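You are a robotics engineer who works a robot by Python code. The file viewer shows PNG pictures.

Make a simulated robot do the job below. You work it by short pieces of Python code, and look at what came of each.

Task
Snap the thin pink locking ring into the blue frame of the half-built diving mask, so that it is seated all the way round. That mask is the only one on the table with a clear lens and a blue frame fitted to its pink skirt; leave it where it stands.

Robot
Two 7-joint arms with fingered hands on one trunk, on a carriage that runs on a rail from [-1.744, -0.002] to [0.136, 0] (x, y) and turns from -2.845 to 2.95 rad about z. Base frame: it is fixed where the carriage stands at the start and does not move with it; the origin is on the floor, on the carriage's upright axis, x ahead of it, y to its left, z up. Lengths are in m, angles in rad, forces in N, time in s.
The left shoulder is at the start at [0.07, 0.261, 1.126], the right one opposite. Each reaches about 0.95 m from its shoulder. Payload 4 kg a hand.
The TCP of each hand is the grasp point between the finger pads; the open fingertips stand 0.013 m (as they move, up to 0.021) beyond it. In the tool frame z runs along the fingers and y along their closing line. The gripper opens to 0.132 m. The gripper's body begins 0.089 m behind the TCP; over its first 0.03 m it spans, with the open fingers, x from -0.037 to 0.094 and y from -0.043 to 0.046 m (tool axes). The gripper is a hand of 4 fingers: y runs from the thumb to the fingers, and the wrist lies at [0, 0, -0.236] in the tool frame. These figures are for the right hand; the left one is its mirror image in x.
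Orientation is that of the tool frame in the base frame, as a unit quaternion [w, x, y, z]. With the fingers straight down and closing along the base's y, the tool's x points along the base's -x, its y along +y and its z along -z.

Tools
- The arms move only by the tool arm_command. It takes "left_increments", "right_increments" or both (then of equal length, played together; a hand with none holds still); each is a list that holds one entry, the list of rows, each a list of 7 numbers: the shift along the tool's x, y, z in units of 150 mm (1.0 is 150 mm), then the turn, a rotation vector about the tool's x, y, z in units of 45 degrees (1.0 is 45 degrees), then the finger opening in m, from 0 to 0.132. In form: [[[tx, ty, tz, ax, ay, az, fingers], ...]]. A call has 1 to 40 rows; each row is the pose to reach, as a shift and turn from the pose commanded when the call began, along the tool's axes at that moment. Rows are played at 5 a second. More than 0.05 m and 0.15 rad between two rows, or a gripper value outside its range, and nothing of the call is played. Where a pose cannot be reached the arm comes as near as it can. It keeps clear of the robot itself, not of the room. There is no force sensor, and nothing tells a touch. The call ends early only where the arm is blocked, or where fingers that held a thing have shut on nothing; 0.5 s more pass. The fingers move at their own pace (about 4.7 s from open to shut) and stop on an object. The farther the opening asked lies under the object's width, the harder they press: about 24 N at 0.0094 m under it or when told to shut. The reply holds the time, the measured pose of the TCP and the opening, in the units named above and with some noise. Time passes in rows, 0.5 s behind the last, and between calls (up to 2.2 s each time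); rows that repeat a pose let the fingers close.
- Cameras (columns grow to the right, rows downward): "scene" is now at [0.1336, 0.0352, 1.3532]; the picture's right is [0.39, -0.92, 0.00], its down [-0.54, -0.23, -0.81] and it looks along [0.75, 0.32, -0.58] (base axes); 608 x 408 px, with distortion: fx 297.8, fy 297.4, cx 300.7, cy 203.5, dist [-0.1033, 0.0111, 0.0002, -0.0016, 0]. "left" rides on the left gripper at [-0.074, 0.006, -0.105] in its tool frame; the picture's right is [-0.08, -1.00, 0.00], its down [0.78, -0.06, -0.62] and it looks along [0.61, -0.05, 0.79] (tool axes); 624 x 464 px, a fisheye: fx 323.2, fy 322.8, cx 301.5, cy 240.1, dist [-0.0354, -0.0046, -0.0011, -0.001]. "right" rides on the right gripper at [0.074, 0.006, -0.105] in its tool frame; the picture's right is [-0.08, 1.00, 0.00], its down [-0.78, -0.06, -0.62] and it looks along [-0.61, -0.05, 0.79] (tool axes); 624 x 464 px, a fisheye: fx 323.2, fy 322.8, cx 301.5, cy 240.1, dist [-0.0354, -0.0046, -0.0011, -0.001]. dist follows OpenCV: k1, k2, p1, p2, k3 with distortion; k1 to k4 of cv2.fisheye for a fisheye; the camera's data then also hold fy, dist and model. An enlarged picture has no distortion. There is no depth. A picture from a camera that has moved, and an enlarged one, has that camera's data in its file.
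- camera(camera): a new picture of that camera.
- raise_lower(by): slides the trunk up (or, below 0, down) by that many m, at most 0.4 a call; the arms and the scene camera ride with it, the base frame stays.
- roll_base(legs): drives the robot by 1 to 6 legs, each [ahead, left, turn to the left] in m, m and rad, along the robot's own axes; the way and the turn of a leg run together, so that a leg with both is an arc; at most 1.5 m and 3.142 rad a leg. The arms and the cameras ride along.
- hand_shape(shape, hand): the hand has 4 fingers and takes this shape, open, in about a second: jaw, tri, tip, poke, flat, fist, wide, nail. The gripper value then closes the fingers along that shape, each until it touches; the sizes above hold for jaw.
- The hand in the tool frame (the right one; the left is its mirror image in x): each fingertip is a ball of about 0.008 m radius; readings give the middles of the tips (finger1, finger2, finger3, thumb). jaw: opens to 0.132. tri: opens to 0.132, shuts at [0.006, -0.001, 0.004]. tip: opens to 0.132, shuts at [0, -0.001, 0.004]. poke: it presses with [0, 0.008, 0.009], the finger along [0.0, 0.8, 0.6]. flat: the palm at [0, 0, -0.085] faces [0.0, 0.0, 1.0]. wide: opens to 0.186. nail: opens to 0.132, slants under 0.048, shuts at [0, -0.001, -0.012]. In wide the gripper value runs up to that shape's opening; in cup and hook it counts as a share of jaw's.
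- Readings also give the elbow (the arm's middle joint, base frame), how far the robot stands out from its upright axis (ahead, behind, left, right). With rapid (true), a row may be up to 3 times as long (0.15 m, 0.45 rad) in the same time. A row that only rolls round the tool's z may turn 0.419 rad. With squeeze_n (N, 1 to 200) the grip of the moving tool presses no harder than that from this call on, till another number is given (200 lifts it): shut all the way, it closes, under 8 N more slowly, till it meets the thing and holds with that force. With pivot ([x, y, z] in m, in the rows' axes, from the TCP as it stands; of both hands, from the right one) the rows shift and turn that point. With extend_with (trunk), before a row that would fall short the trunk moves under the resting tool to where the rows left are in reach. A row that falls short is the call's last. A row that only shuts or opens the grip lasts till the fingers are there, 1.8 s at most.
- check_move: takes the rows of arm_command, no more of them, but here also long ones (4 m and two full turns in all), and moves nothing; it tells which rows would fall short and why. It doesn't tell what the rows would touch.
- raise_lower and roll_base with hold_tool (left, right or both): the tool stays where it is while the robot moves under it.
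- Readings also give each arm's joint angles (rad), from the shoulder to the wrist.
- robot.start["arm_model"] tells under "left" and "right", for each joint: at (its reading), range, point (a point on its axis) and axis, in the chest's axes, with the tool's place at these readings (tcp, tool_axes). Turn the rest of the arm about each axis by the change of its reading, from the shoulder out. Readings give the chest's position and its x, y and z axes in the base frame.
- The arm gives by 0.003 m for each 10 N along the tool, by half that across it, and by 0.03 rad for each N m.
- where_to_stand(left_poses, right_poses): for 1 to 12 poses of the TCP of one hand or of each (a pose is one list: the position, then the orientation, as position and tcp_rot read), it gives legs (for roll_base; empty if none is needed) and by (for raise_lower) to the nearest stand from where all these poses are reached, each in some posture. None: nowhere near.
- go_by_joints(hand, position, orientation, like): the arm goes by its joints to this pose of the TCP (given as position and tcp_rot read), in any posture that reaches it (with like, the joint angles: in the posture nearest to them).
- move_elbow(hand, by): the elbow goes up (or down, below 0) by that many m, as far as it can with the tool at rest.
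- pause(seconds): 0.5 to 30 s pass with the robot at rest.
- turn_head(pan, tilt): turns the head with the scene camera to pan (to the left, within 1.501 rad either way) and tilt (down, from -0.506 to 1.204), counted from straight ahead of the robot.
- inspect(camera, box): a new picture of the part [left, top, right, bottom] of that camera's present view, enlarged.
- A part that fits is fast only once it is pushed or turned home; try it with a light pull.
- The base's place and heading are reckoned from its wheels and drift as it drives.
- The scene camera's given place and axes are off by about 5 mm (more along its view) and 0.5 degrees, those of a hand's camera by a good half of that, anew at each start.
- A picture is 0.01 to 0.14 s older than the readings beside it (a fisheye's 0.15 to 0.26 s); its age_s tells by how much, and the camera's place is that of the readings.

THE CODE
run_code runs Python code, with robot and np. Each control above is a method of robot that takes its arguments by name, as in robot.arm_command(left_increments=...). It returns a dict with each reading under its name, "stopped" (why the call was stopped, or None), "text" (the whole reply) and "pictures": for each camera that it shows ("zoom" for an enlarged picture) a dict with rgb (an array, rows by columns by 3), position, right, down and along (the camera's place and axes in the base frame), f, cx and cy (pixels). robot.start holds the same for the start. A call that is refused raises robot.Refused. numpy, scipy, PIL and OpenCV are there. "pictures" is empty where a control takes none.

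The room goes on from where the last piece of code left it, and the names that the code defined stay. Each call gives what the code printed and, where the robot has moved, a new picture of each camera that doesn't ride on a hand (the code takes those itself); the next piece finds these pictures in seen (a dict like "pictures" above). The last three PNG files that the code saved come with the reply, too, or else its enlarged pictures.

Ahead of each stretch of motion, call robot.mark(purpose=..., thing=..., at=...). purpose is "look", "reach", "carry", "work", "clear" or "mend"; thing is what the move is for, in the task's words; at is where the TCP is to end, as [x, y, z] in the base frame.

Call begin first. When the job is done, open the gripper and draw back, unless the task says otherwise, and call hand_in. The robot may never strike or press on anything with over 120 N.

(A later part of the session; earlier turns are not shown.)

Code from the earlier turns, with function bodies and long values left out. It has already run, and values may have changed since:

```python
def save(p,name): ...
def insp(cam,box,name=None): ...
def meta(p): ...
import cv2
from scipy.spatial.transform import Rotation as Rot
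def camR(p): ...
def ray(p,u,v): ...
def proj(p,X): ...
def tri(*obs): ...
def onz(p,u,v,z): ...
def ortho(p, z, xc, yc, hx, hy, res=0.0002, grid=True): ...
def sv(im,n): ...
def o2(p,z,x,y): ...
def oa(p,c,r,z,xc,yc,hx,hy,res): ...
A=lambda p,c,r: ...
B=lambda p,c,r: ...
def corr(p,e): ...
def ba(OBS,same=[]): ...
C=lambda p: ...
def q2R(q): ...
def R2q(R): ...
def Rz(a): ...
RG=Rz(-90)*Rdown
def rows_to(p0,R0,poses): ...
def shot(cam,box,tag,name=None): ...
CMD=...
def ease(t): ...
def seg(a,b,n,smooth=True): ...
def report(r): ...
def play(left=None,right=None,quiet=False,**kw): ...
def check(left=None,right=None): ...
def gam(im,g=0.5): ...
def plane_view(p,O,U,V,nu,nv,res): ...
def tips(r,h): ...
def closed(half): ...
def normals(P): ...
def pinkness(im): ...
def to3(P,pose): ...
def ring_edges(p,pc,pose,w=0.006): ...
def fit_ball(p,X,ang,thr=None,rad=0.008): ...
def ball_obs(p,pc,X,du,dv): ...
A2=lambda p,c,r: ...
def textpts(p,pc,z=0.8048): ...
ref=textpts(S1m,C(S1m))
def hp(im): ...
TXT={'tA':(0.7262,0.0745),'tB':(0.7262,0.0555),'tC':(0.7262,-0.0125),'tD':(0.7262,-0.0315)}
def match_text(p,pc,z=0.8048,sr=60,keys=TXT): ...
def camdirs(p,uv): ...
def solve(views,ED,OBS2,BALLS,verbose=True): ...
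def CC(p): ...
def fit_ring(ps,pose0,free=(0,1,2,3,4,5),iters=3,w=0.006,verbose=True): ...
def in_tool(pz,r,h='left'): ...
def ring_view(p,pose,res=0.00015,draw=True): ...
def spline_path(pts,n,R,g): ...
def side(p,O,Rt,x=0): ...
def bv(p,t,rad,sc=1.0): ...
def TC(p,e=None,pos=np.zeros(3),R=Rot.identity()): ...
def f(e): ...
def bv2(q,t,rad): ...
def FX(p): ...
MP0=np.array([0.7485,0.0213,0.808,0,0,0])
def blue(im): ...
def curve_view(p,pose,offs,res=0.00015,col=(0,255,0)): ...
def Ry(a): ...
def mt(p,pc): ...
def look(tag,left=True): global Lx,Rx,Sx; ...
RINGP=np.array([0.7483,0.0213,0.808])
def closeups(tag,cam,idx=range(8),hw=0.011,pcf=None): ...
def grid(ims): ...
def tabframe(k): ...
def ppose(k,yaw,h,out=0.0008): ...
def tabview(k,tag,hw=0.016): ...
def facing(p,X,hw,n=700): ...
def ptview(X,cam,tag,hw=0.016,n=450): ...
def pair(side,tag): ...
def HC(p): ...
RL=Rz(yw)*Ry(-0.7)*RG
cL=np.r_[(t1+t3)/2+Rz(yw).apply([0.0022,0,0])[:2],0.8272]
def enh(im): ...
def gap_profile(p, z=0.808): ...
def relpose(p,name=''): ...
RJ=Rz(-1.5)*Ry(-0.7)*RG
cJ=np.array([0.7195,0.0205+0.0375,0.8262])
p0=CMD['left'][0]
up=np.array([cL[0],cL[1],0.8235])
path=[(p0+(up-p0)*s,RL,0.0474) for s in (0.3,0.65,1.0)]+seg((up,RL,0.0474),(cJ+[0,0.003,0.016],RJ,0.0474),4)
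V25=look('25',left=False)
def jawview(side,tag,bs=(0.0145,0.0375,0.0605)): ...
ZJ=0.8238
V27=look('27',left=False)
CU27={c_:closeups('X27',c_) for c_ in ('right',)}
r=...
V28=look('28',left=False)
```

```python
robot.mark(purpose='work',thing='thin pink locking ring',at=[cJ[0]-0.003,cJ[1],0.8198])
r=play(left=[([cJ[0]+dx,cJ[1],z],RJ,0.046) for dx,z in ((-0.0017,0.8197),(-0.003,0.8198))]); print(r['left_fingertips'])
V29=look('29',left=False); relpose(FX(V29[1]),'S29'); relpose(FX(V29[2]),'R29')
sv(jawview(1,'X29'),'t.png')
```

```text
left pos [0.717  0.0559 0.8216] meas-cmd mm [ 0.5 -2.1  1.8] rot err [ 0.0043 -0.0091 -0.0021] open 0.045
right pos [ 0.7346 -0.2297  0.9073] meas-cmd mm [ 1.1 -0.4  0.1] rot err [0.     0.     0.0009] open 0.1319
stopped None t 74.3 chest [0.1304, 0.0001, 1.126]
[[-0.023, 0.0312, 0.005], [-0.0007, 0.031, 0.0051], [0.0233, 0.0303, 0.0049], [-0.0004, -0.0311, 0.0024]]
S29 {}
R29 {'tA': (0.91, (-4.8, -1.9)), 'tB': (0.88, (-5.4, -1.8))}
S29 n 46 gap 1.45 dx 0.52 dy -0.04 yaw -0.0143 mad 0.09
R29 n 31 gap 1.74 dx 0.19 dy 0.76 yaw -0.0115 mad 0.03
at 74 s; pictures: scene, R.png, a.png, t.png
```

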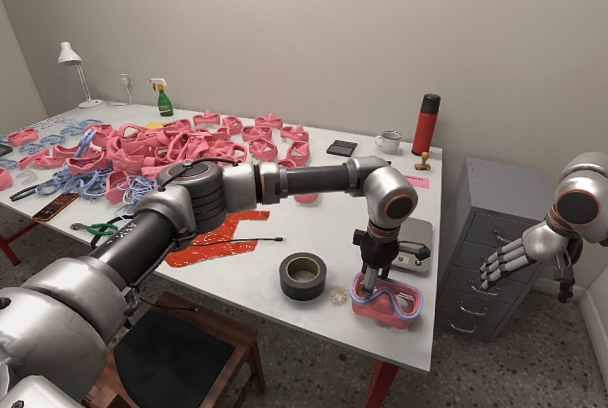

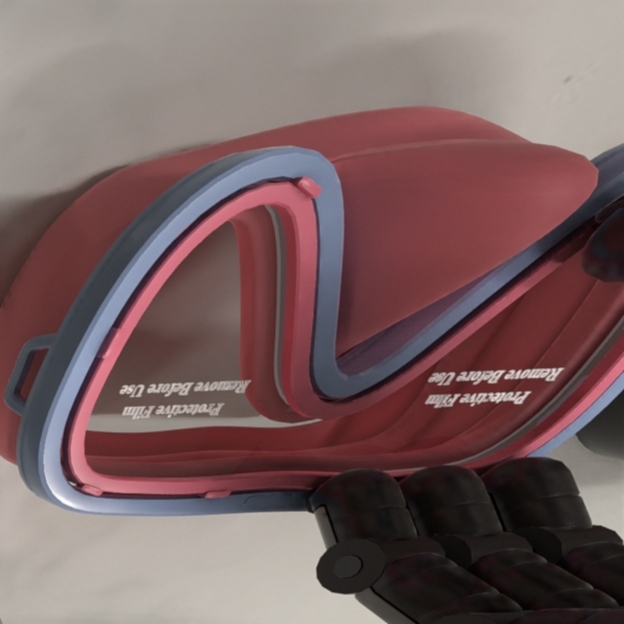

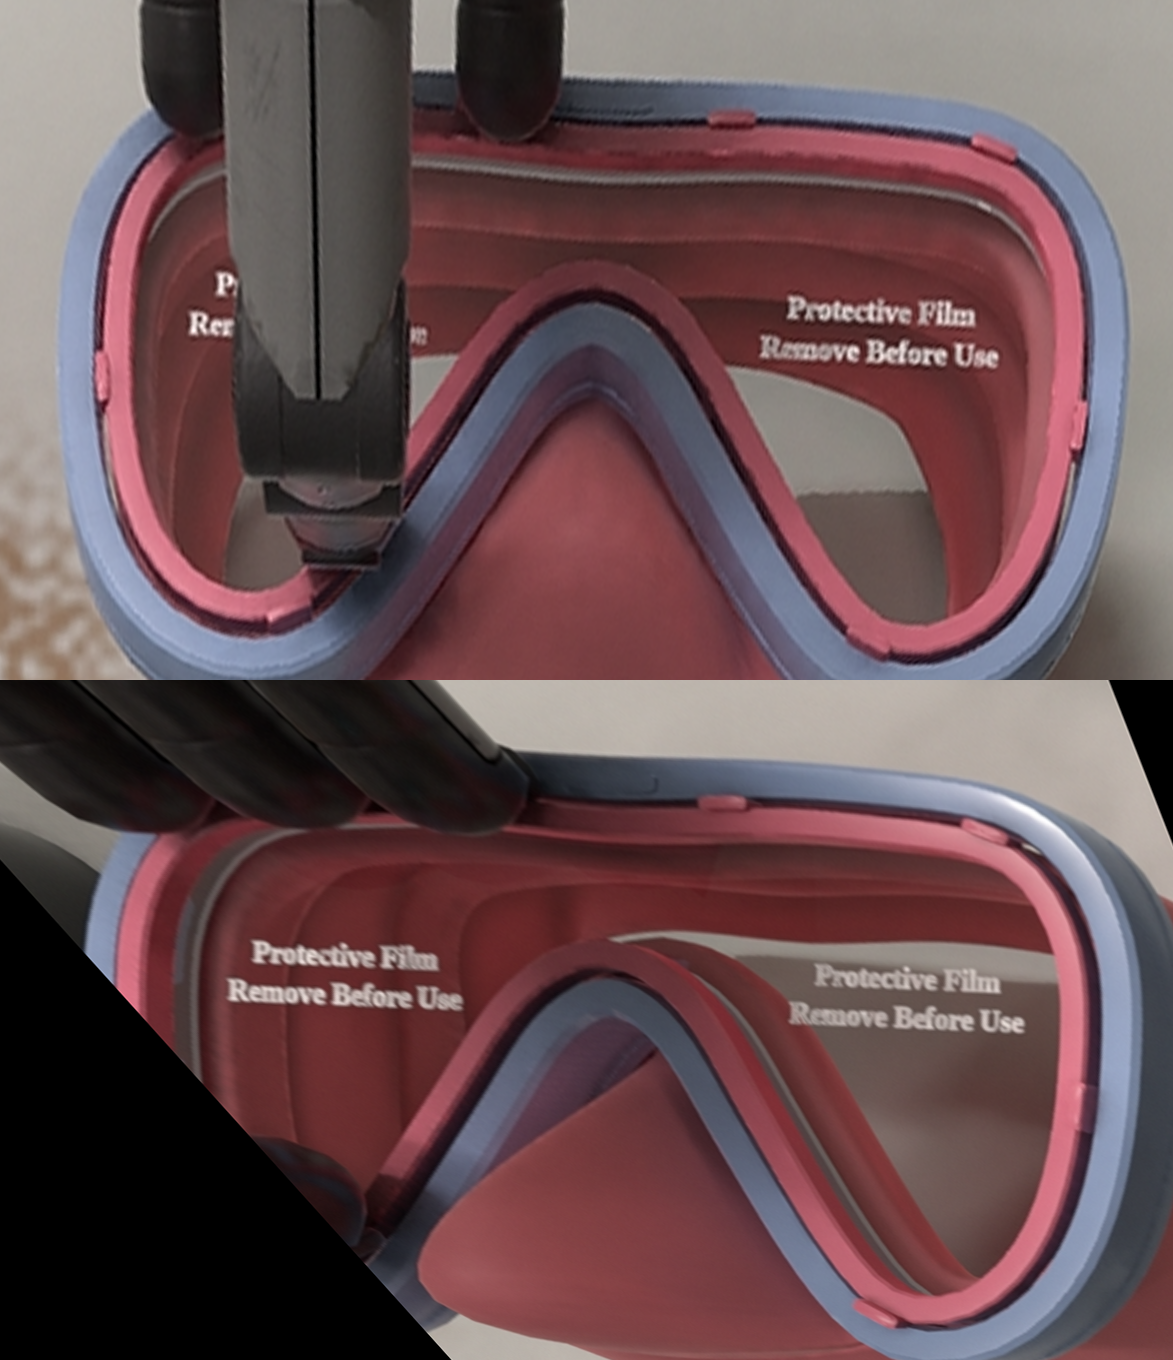

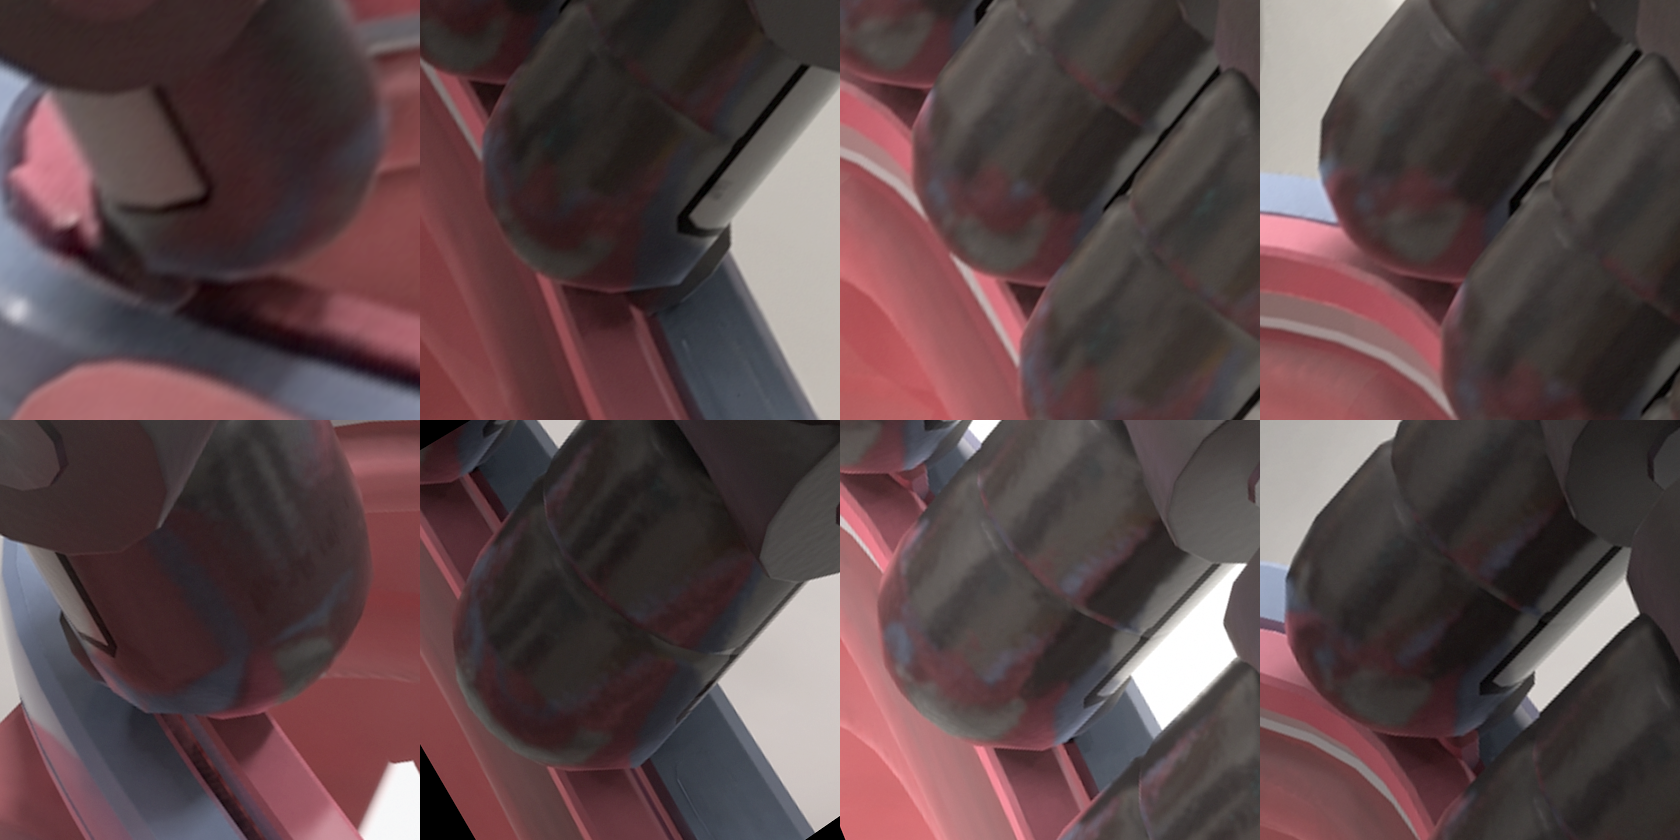

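```python
REFT={'scene':{'tA':(-3.4,0.2),'tB':(-3.4,0.1),'tC':(-3.3,0.0),'tD':(-3.3,0.0)},'right':{'tA':(-3.2,-0.8),'tB':(-3.2,-0.8),'tC':(-3.0,-0.6),'tD':(-2.9,-0.6)}}
RH=hp(ref)
def est_mask(p,verbose=True):
    im=hp(ortho(FX(p),0.8048,0.726,0.021,0.028,0.085,res=0.0001,grid=False)); A_=[];b_=[]
    for k,(x,y) in TXT.items():
        r0=int(round((0.742-x)/1e-4));c0=int(round((0.096-y)/1e-4)); t=RH[r0-55:r0+55,c0-90:c0+90]
        r0+=120;c0+=100;sr=170
        m=cv2.matchTemplate(im[r0-55-sr:r0+55+sr,c0-90-sr:c0+90+sr],t,cv2.TM_CCOEFF_NORMED); j,i=np.unravel_index(m.argmax(),m.shape)
        if m.max()>0.75:
            d=np.array([-(j-sr)/10,-(i-sr)/10])-REFT[p['cam']][k]; a,b=(0.7228-0.7485)*1000,(y-0.0213)*1000
            A_+=[[1,0,-b],[0,1,a]];b_+=list(d)
    if len(b_)<4: return None
    x=np.linalg.lstsq(np.array(A_),np.array(b_),rcond=None)[0]
    if verbose: print(p['cam'],'mask shift mm',np.round(x[:2],1),'yaw deg %.2f'%np.degrees(x[2]),'n',len(b_)//2)
    return x
def set_mask(x):
    global MP0,RINGP,MX
    MX=x; MP0=np.array([0.7485+x[0]/1000,0.0213+x[1]/1000,0.808,0,0,x[2]]); RINGP=MP0[:3]+[0.0003,0,0]
def W(a,b,z=0): return RINGP+Rot.from_rotvec(MP0[3:]).apply([a,b,z])
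def look2(tag,use='right',update=True):
    S=shot('scene',[342,258,434,332],'S'+tag); R=shot('right',[505,65,600,175],'R'+tag)
    xs={'scene':est_mask(S),'right':est_mask(R)}
    old=MX
    for p in (S,R):
        x=xs[p['cam']] if xs[p['cam']] is not None else xs['right' if p is S else 'scene']
        if x is not None:
            set_mask(x)
            try: relpose(FX(p),p['shot'])
            except Exception as ex: print(ex)
    set_mask(xs[use] if update and xs[use] is not None else old)
    P0=np.array([0.7465,0.0213,0.808,0,0,0])
    sv(np.vstack([curve_view(FX(S),P0,()),curve_view(FX(R),P0,())]),'a.png'); return S,R
def pv(pts,tag,cams=('right','left')):
    return np.vstack([np.hstack([ptview(W(a,b,0.0006),c_,tag,hw=0.013,n=420) for a,b in pts]) for c_ in cams])
MX=np.zeros(3)
RJ2=Rz(-4)*Ry(-0.7)*RG; cJ2=np.array([0.7168,0.0598,0.8258])
robot.mark(purpose='work',thing='thin pink locking ring',at=list(cJ2))
r=play(left=[([cJ[0]-0.003,cJ[1],0.8228],RJ,0.046),([cJ[0]-0.003,cJ[1]+0.0005,0.8255],Rz(-2.2)*Ry(-0.7)*RG,0.046),(cJ2,RJ2,0.046)]); print(r['left_fingertips'])
V30=look2('30')
JP=lambda s:[(-0.064,s*0.0375),(0.0007,s*0.0145),(0.0008,s*0.0375),(-0.003,s*0.0605)]
sv(pv(JP(1),'X30'),'t.png')
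```

```text
left pos [0.7174 0.0594 0.8261] meas-cmd mm [ 0.6 -0.4  0.3] rot err [ 0.0044 -0.0063  0.0033] open 0.0461
right pos [ 0.7347 -0.2296  0.9073] meas-cmd mm [ 1.2 -0.3  0.1] rot err [0.     0.     0.0009] open 0.1319
stopped None t 75.2 chest [0.1304, 0.0002, 1.1259]
[[-0.023, 0.0312, 0.005], [-0.0007, 0.031, 0.0051], [0.0233, 0.0309, 0.0046], [0.0002, -0.033, 0.0039]]
scene mask shift mm [-3.6 -1.7] yaw deg -2.11 n 2
right mask shift mm [-3.9 -2.2] yaw deg -2.37 n 4
S30 n 111 gap 1.63 dx 0.60 dy 0.01 yaw -0.0108 mad 0.04
R30 n 70 gap 1.63 dx 0.23 dy 0.69 yaw -0.0146 mad 0.10
at 75 s; pictures: scene, a.png, t.png
```

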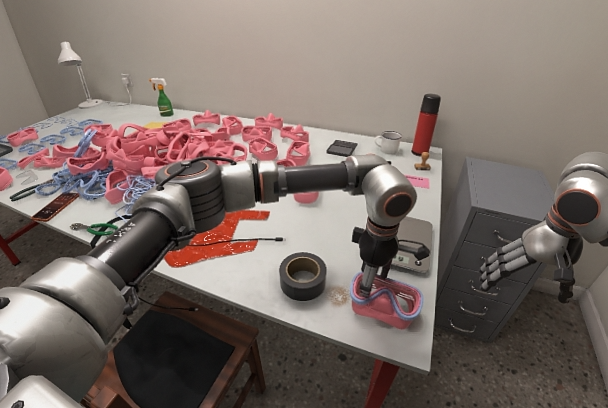

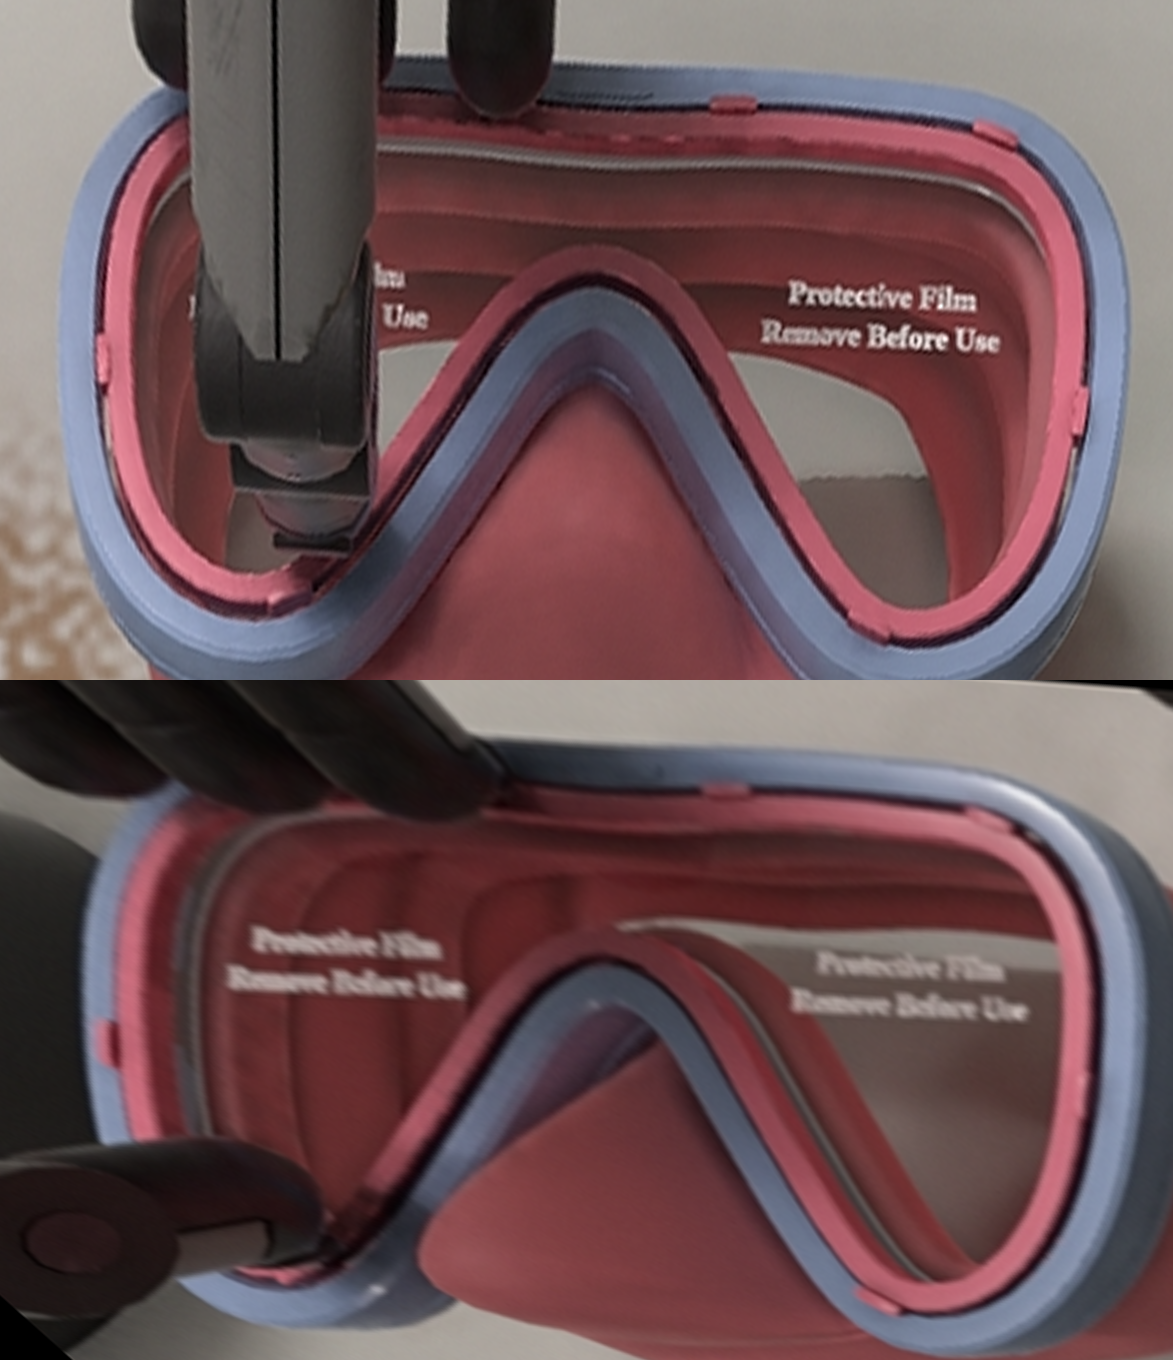

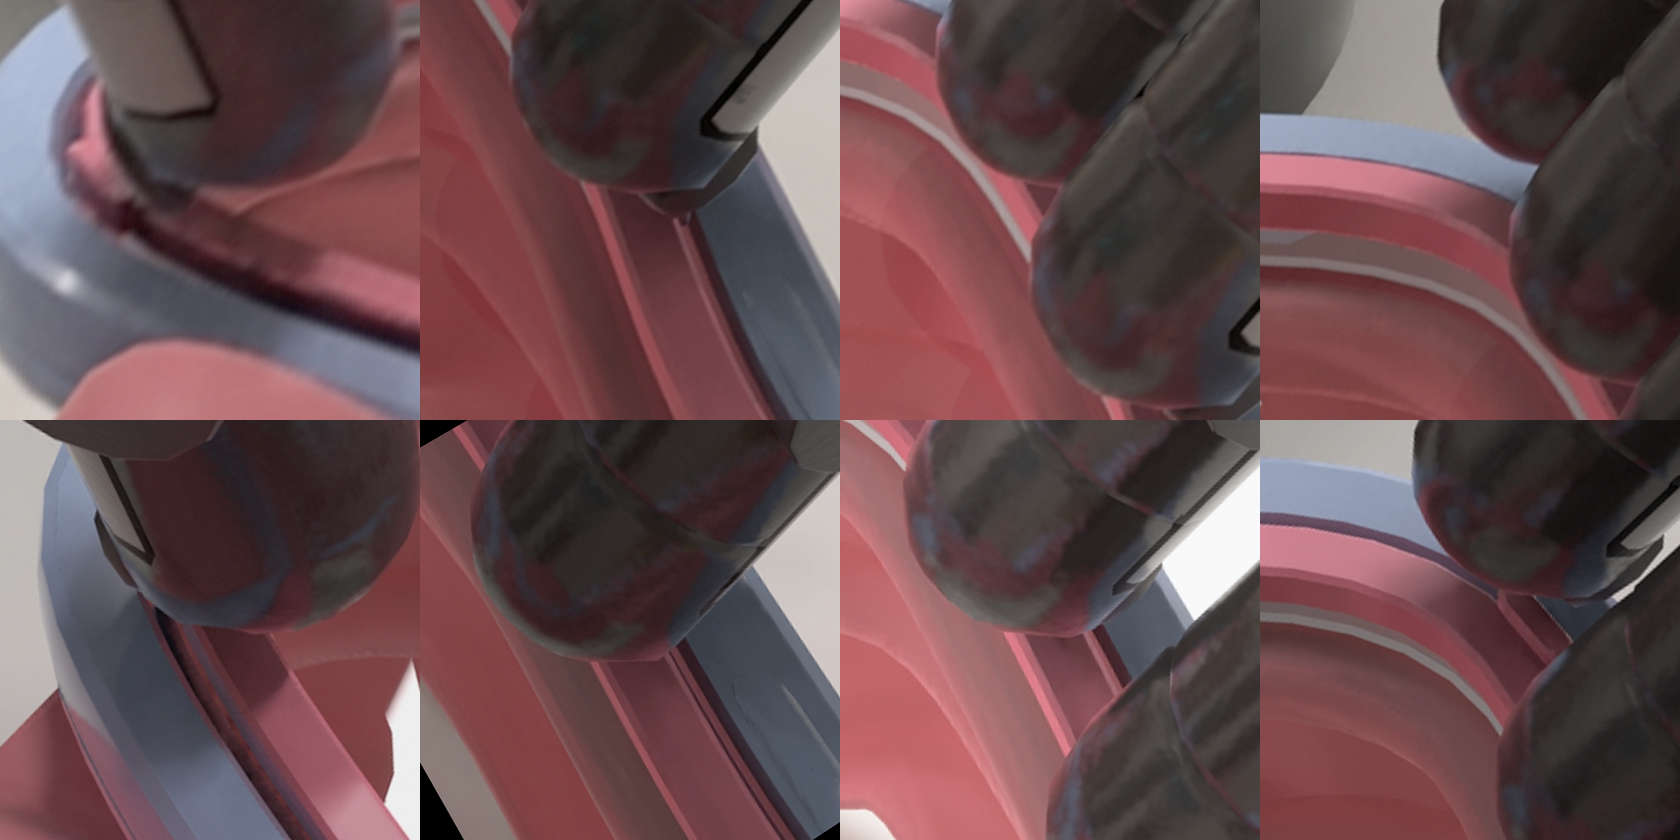

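```python
ZJ=0.8238; c=cJ2+[-0.0018,-0.0015,0]
robot.mark(purpose='work',thing='thin pink locking ring',at=[c[0]+0.001,c[1],ZJ-0.016])
r=play(left=[([c[0]+dx,c[1]+dy,z],RJ2,0.046) for dx,dy,z in ((0,0,ZJ+0.0015),(0,0,ZJ-0.001),(0.0002,0.0003,ZJ-0.004),(0.0005,0.0006,ZJ-0.008),(0.0008,0.0009,ZJ-0.012),(0.001,0.0012,ZJ-0.016))]); print(r['left_fingertips'])
V31=look2('31')
sv(pv(JP(1),'X31'),'t.png')
```

```text
left pos [0.7156 0.0577 0.8222] meas-cmd mm [-0.4 -1.8 14.4] rot err [ 0.0087 -0.0051  0.002 ] open 0.0469
right pos [ 0.7312 -0.229   0.9094] meas-cmd mm [-2.3  0.3  2.2] rot err [-0.     -0.004   0.0009] open 0.1319
stopped None t 77.0 chest [0.1272, -0.0001, 1.1245]
[[-0.0228, 0.0284, 0.0051], [-0.0006, 0.0299, 0.0046], [0.0227, 0.0319, 0.0053], [-0.0002, -0.0334, 0.0024]]
scene mask shift mm [-3.7 -1.4] yaw deg -1.81 n 2
right mask shift mm [-2.3 -3.9] yaw deg -2.27 n 4
S31 n 107 gap 1.62 dx 0.59 dy -0.02 yaw -0.0101 mad 0.05
R31 n 67 gap 1.69 dx 0.11 dy 0.74 yaw -0.0099 mad 0.08
at 77 s; pictures: scene, a.png, t.png
```

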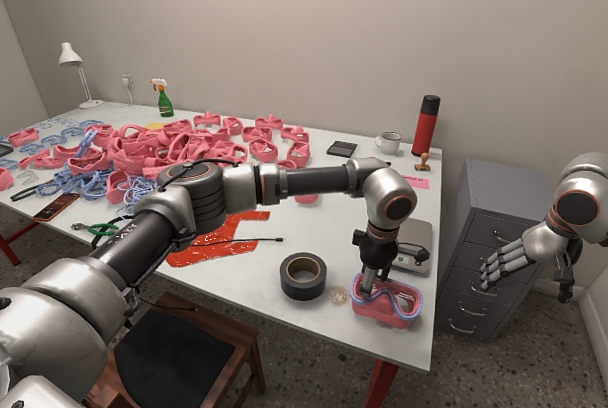

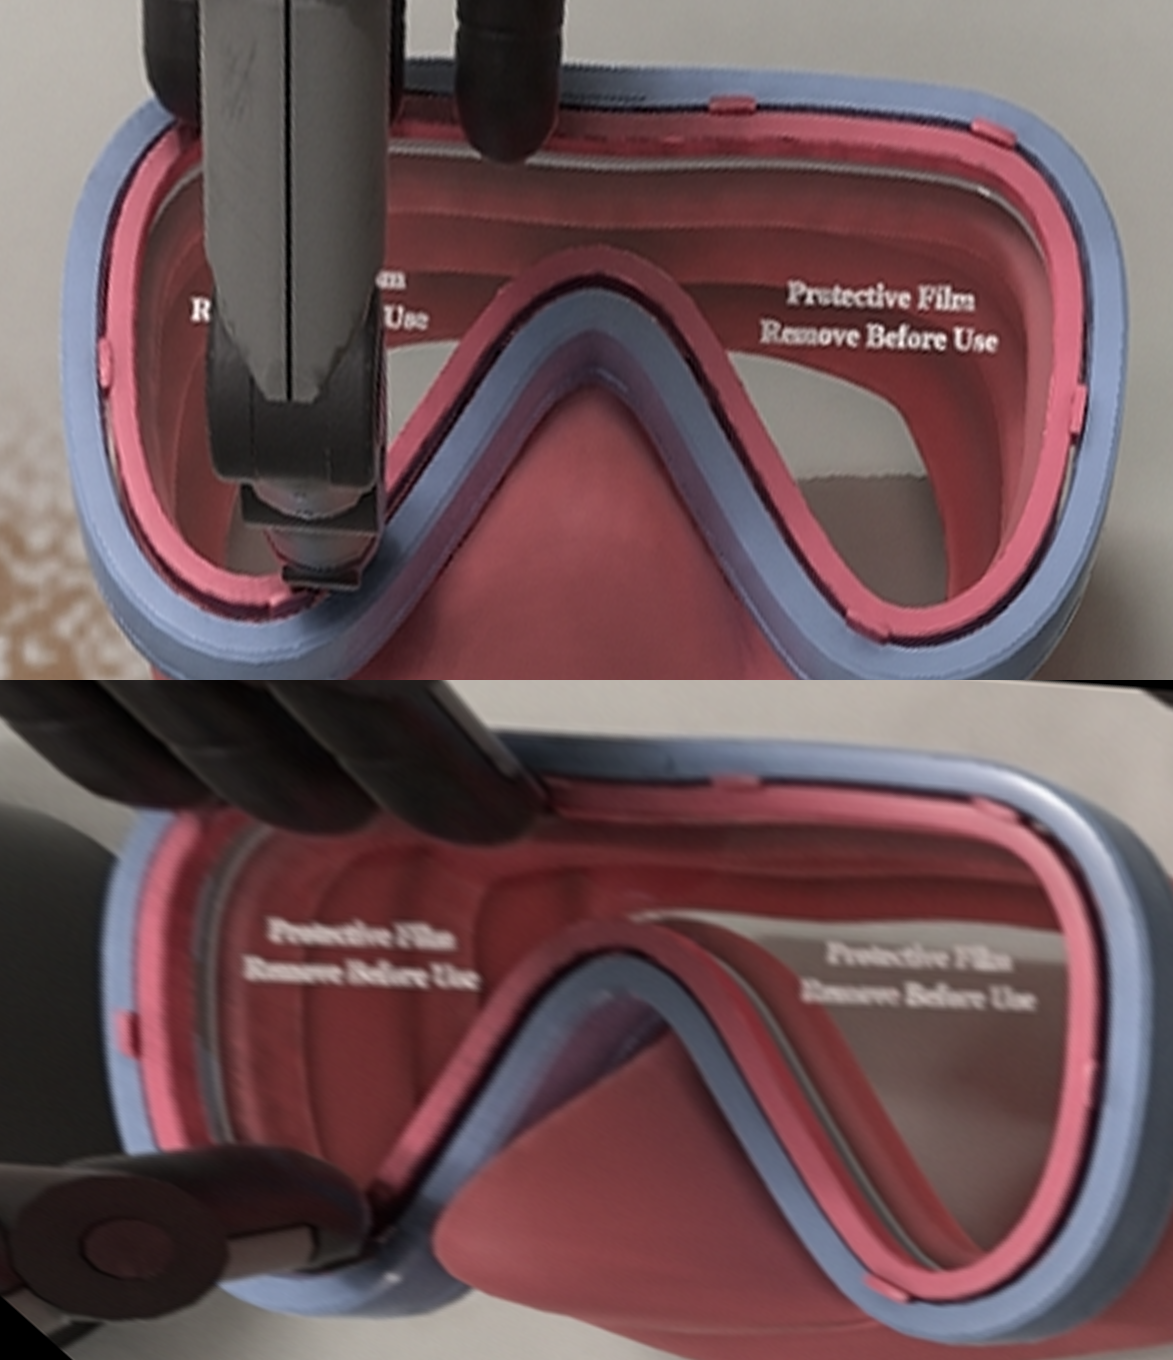

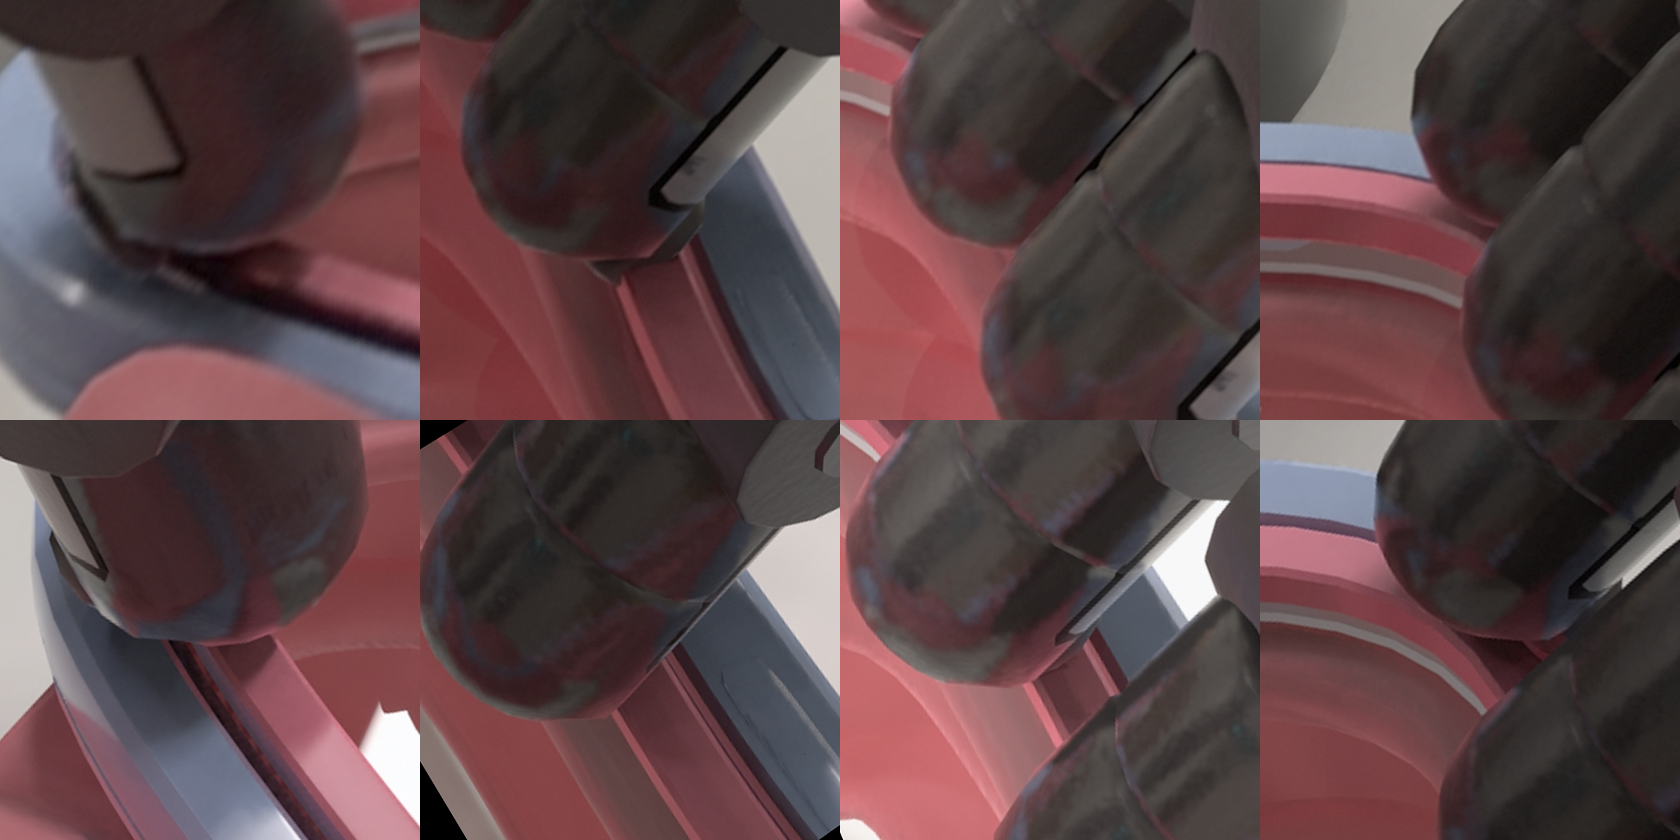

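```python
set_mask(np.array([-3.8,-2.0,np.radians(-2.3)]))
cR=W(-0.0316,-0.0382); cR[1]-=0.0003; cR[2]=0.8258; RJ3=Rz(-1.4)*Ry(-0.7)*RG; print(cR)
robot.mark(purpose='reach',thing='thin pink locking ring',at=list(cR))
p0=CMD['left'][0]; up=np.array([c[0],c[1],0.8235])
path=[(p0+(up-p0)*s,RJ2,0.046) for s in (0.3,0.65,1.0)]
pp=spline_path([up,up+[0,-0.001,0.04],[cR[0],cR[1]+0.001,0.8635],cR],12,RJ2,0.046)
path+=[(p,q[1],g) for (p,_,g),q in zip(pp,seg((up,RJ2,0.046),(cR,RJ3,0.046),12))]
print(np.round([p[0] for p in path],3))
r=play(left=path); print(r['left_fingertips'])
V32=look2('32')
sv(pv(JP(-1),'X32'),'t.png')
```

```text
[ 0.71189242 -0.01790106  0.8258    ]
[[ 0.716  0.059  0.813]
 [ 0.715  0.059  0.818]
 [ 0.715  0.058  0.824]
 [ 0.715  0.058  0.826]
 [ 0.715  0.058  0.833]
 [ 0.715  0.058  0.844]
 [ 0.715  0.052  0.856]
 [ 0.714  0.038  0.862]
 [ 0.713  0.021  0.864]
 [ 0.713  0.005  0.862]
 [ 0.712 -0.01   0.858]
 [ 0.712 -0.017  0.847]
 [ 0.712 -0.018  0.836]
 [ 0.712 -0.018  0.828]
 [ 0.712 -0.018  0.826]]
left pos [0.7148 0.0577 0.832 ] meas-cmd mm [ 2.9 75.6  6.2] rot err [ 0.0046 -0.0062 -0.0434] open 0.0456
right pos [ 0.7334 -0.2294  0.9081] meas-cmd mm [-0.1 -0.1  0.9] rot err [0.     0.     0.0009] open 0.1319
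stopped stopped in row 6 (left hand): the held thing left the tool; the commanded pose is now the measured one t 78.3 chest [0.1296, -0.001, 1.1257]
[[-0.0217, 0.0313, 0.0052], [-0.0001, 0.0317, 0.0055], [0.0227, 0.0309, 0.006], [-0.0003, -0.0326, 0.0039]]
scene mask shift mm [-2.9 -1.9] yaw deg -2.11 n 2
right mask shift mm [-3.2 -2.8] yaw deg -2.33 n 4
S32 n 115 gap 1.61 dx 0.61 dy 0.01 yaw -0.0105 mad 0.07
R32 n 70 gap 1.59 dx 0.16 dy 0.66 yaw -0.0115 mad 0.05
at 78 s; pictures: scene, a.png, t.png
```

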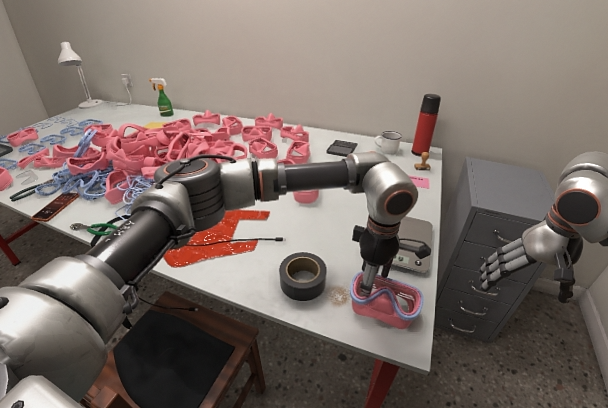

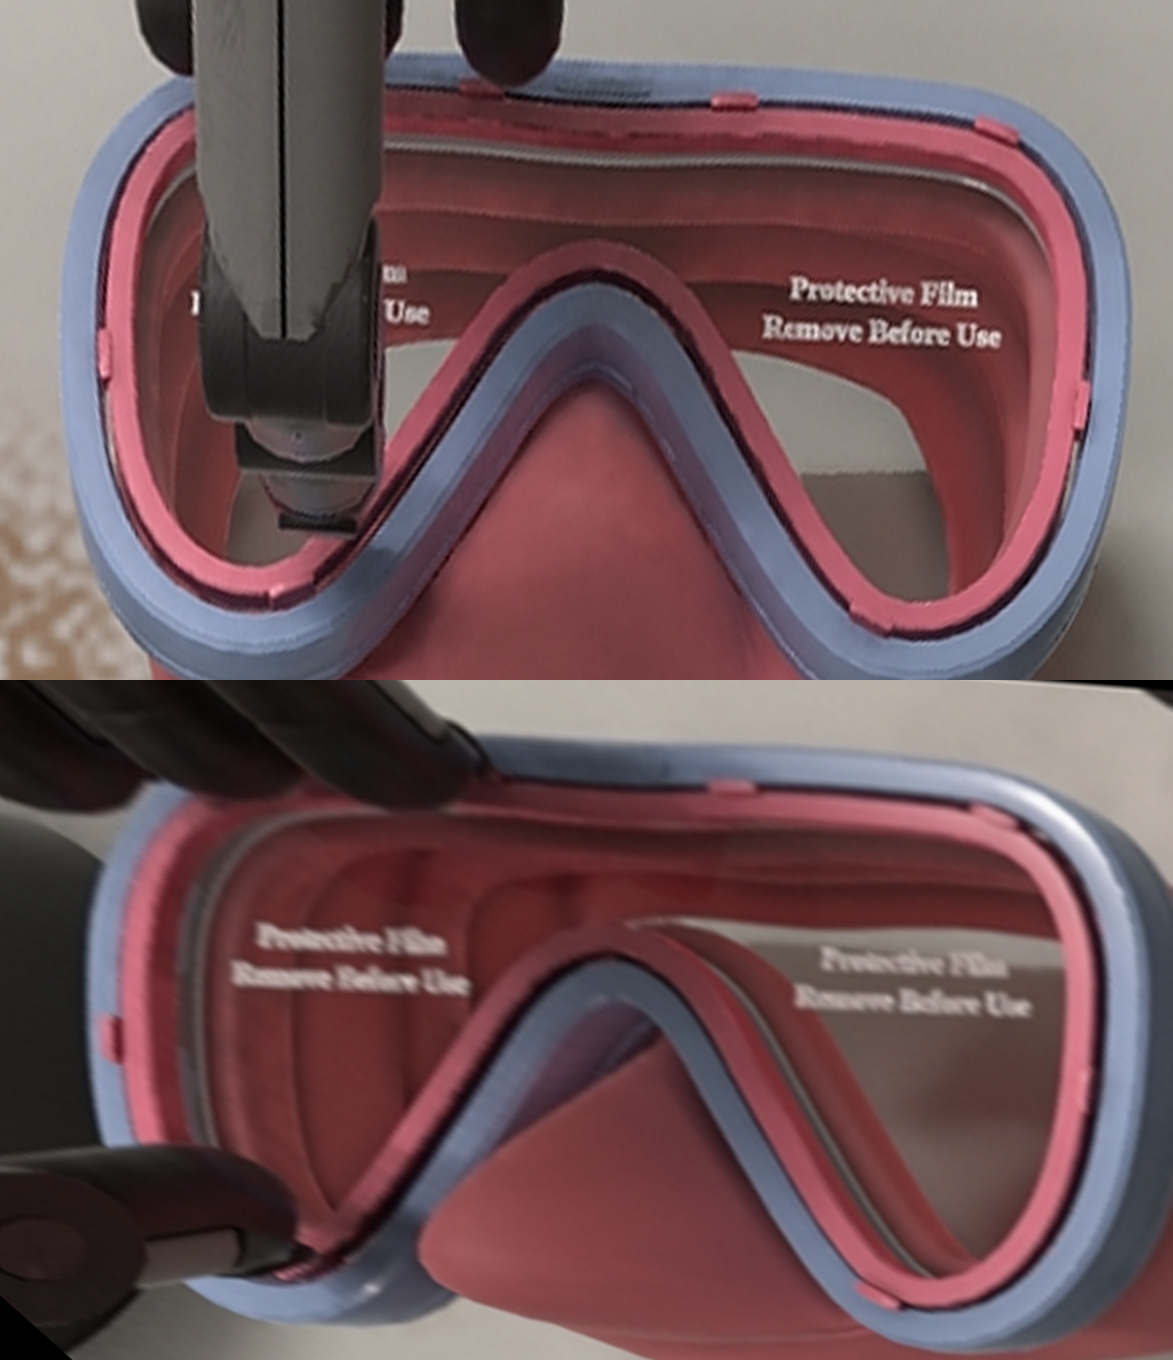

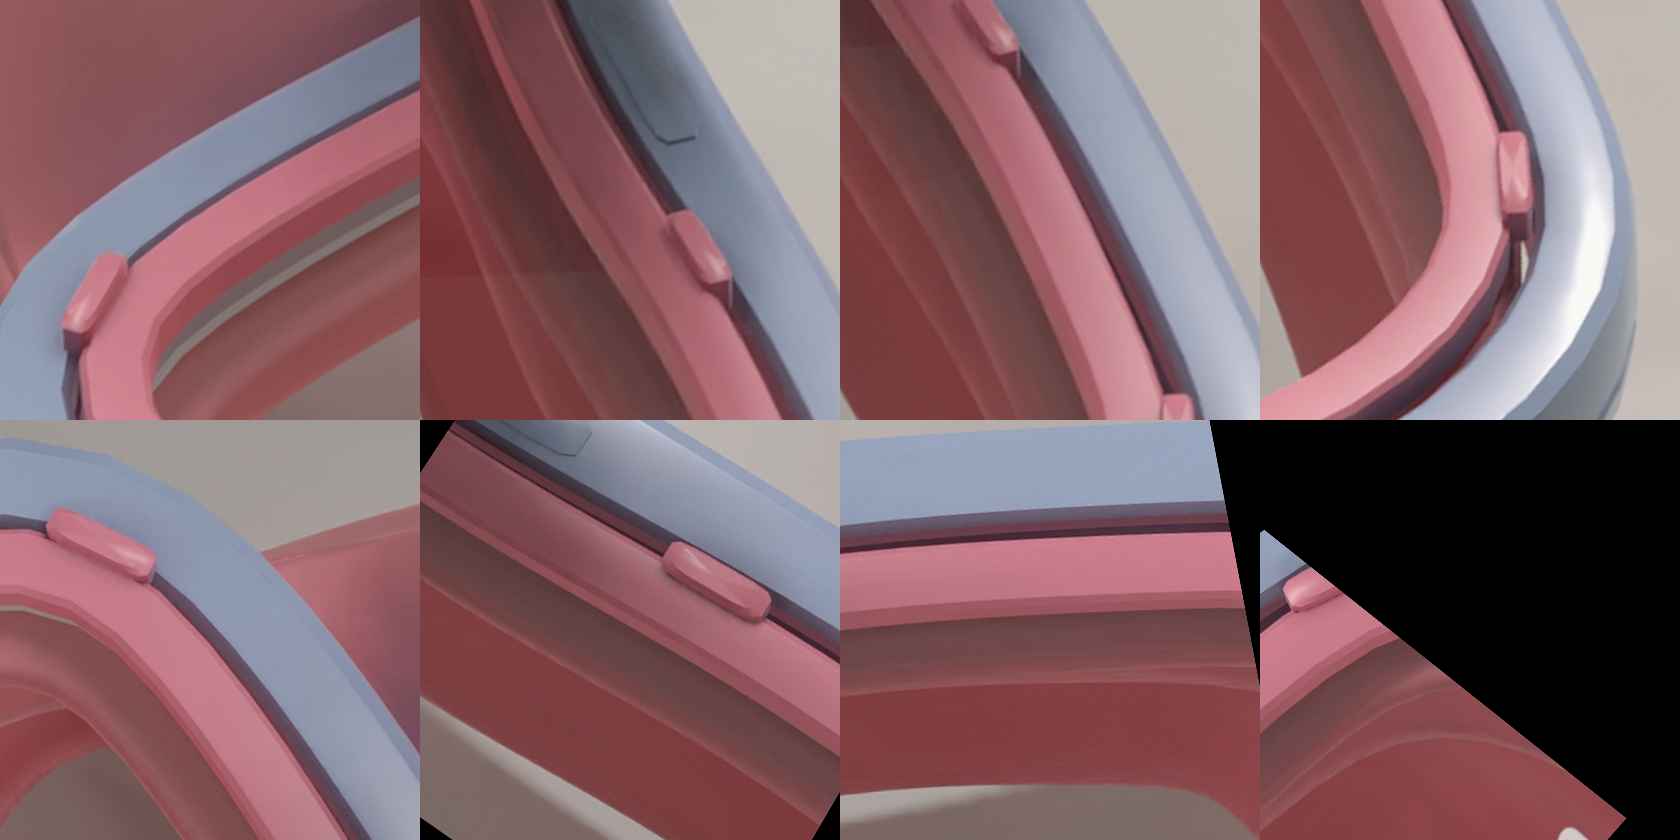

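```python
def resync(r): CMD['left']=[np.array(r['left_position']),q2R(r['left_tcp_rot']),CMD['left'][2]]
resync(r)
set_mask(np.array([-3.1,-2.2,np.radians(-2.3)]))
cR=W(-0.0316,-0.0382); cR[1]-=0.0003; cR[2]=0.8268
robot.mark(purpose='reach',thing='thin pink locking ring',at=list(cR))
p0=CMD['left'][0]
pp=spline_path([p0,[p0[0],p0[1]-0.001,0.8635],[cR[0],cR[1]+0.001,0.8635],cR],11,RJ2,0.046)
r=play(left=[(p,q[1],g) for (p,_,g),q in zip(pp,seg(CMD['left'],(cR,RJ3,0.046),11))]); print(r['left_fingertips'])
V33=look2('33')
sv(pv(JP(-1),'X33'),'t.png')
```

```text
left pos [ 0.7132 -0.0183  0.8266] meas-cmd mm [ 0.6 -0.2 -0.2] rot err [ 0.003  -0.002  -0.0067] open 0.0463
right pos [ 0.7336 -0.2294  0.908 ] meas-cmd mm [ 0.1 -0.1  0.8] rot err [0.     0.     0.0009] open 0.1319
stopped None t 80.9 chest [0.1298, -0.001, 1.1258]
[[-0.0229, 0.0308, 0.0049], [-0.0006, 0.0317, 0.0049], [0.0227, 0.0309, 0.006], [0.0003, -0.0326, 0.0024]]
scene mask shift mm [-2.7 -2. ] yaw deg -2.11 n 2
right mask shift mm [-3.1 -2.9] yaw deg -2.33 n 4
S33 n 113 gap 1.59 dx 0.64 dy 0.03 yaw -0.0120 mad 0.10
R33 n 62 gap 1.45 dx 0.26 dy 0.60 yaw -0.0044 mad 0.09
at 81 s; pictures: scene, a.png, t.png
```

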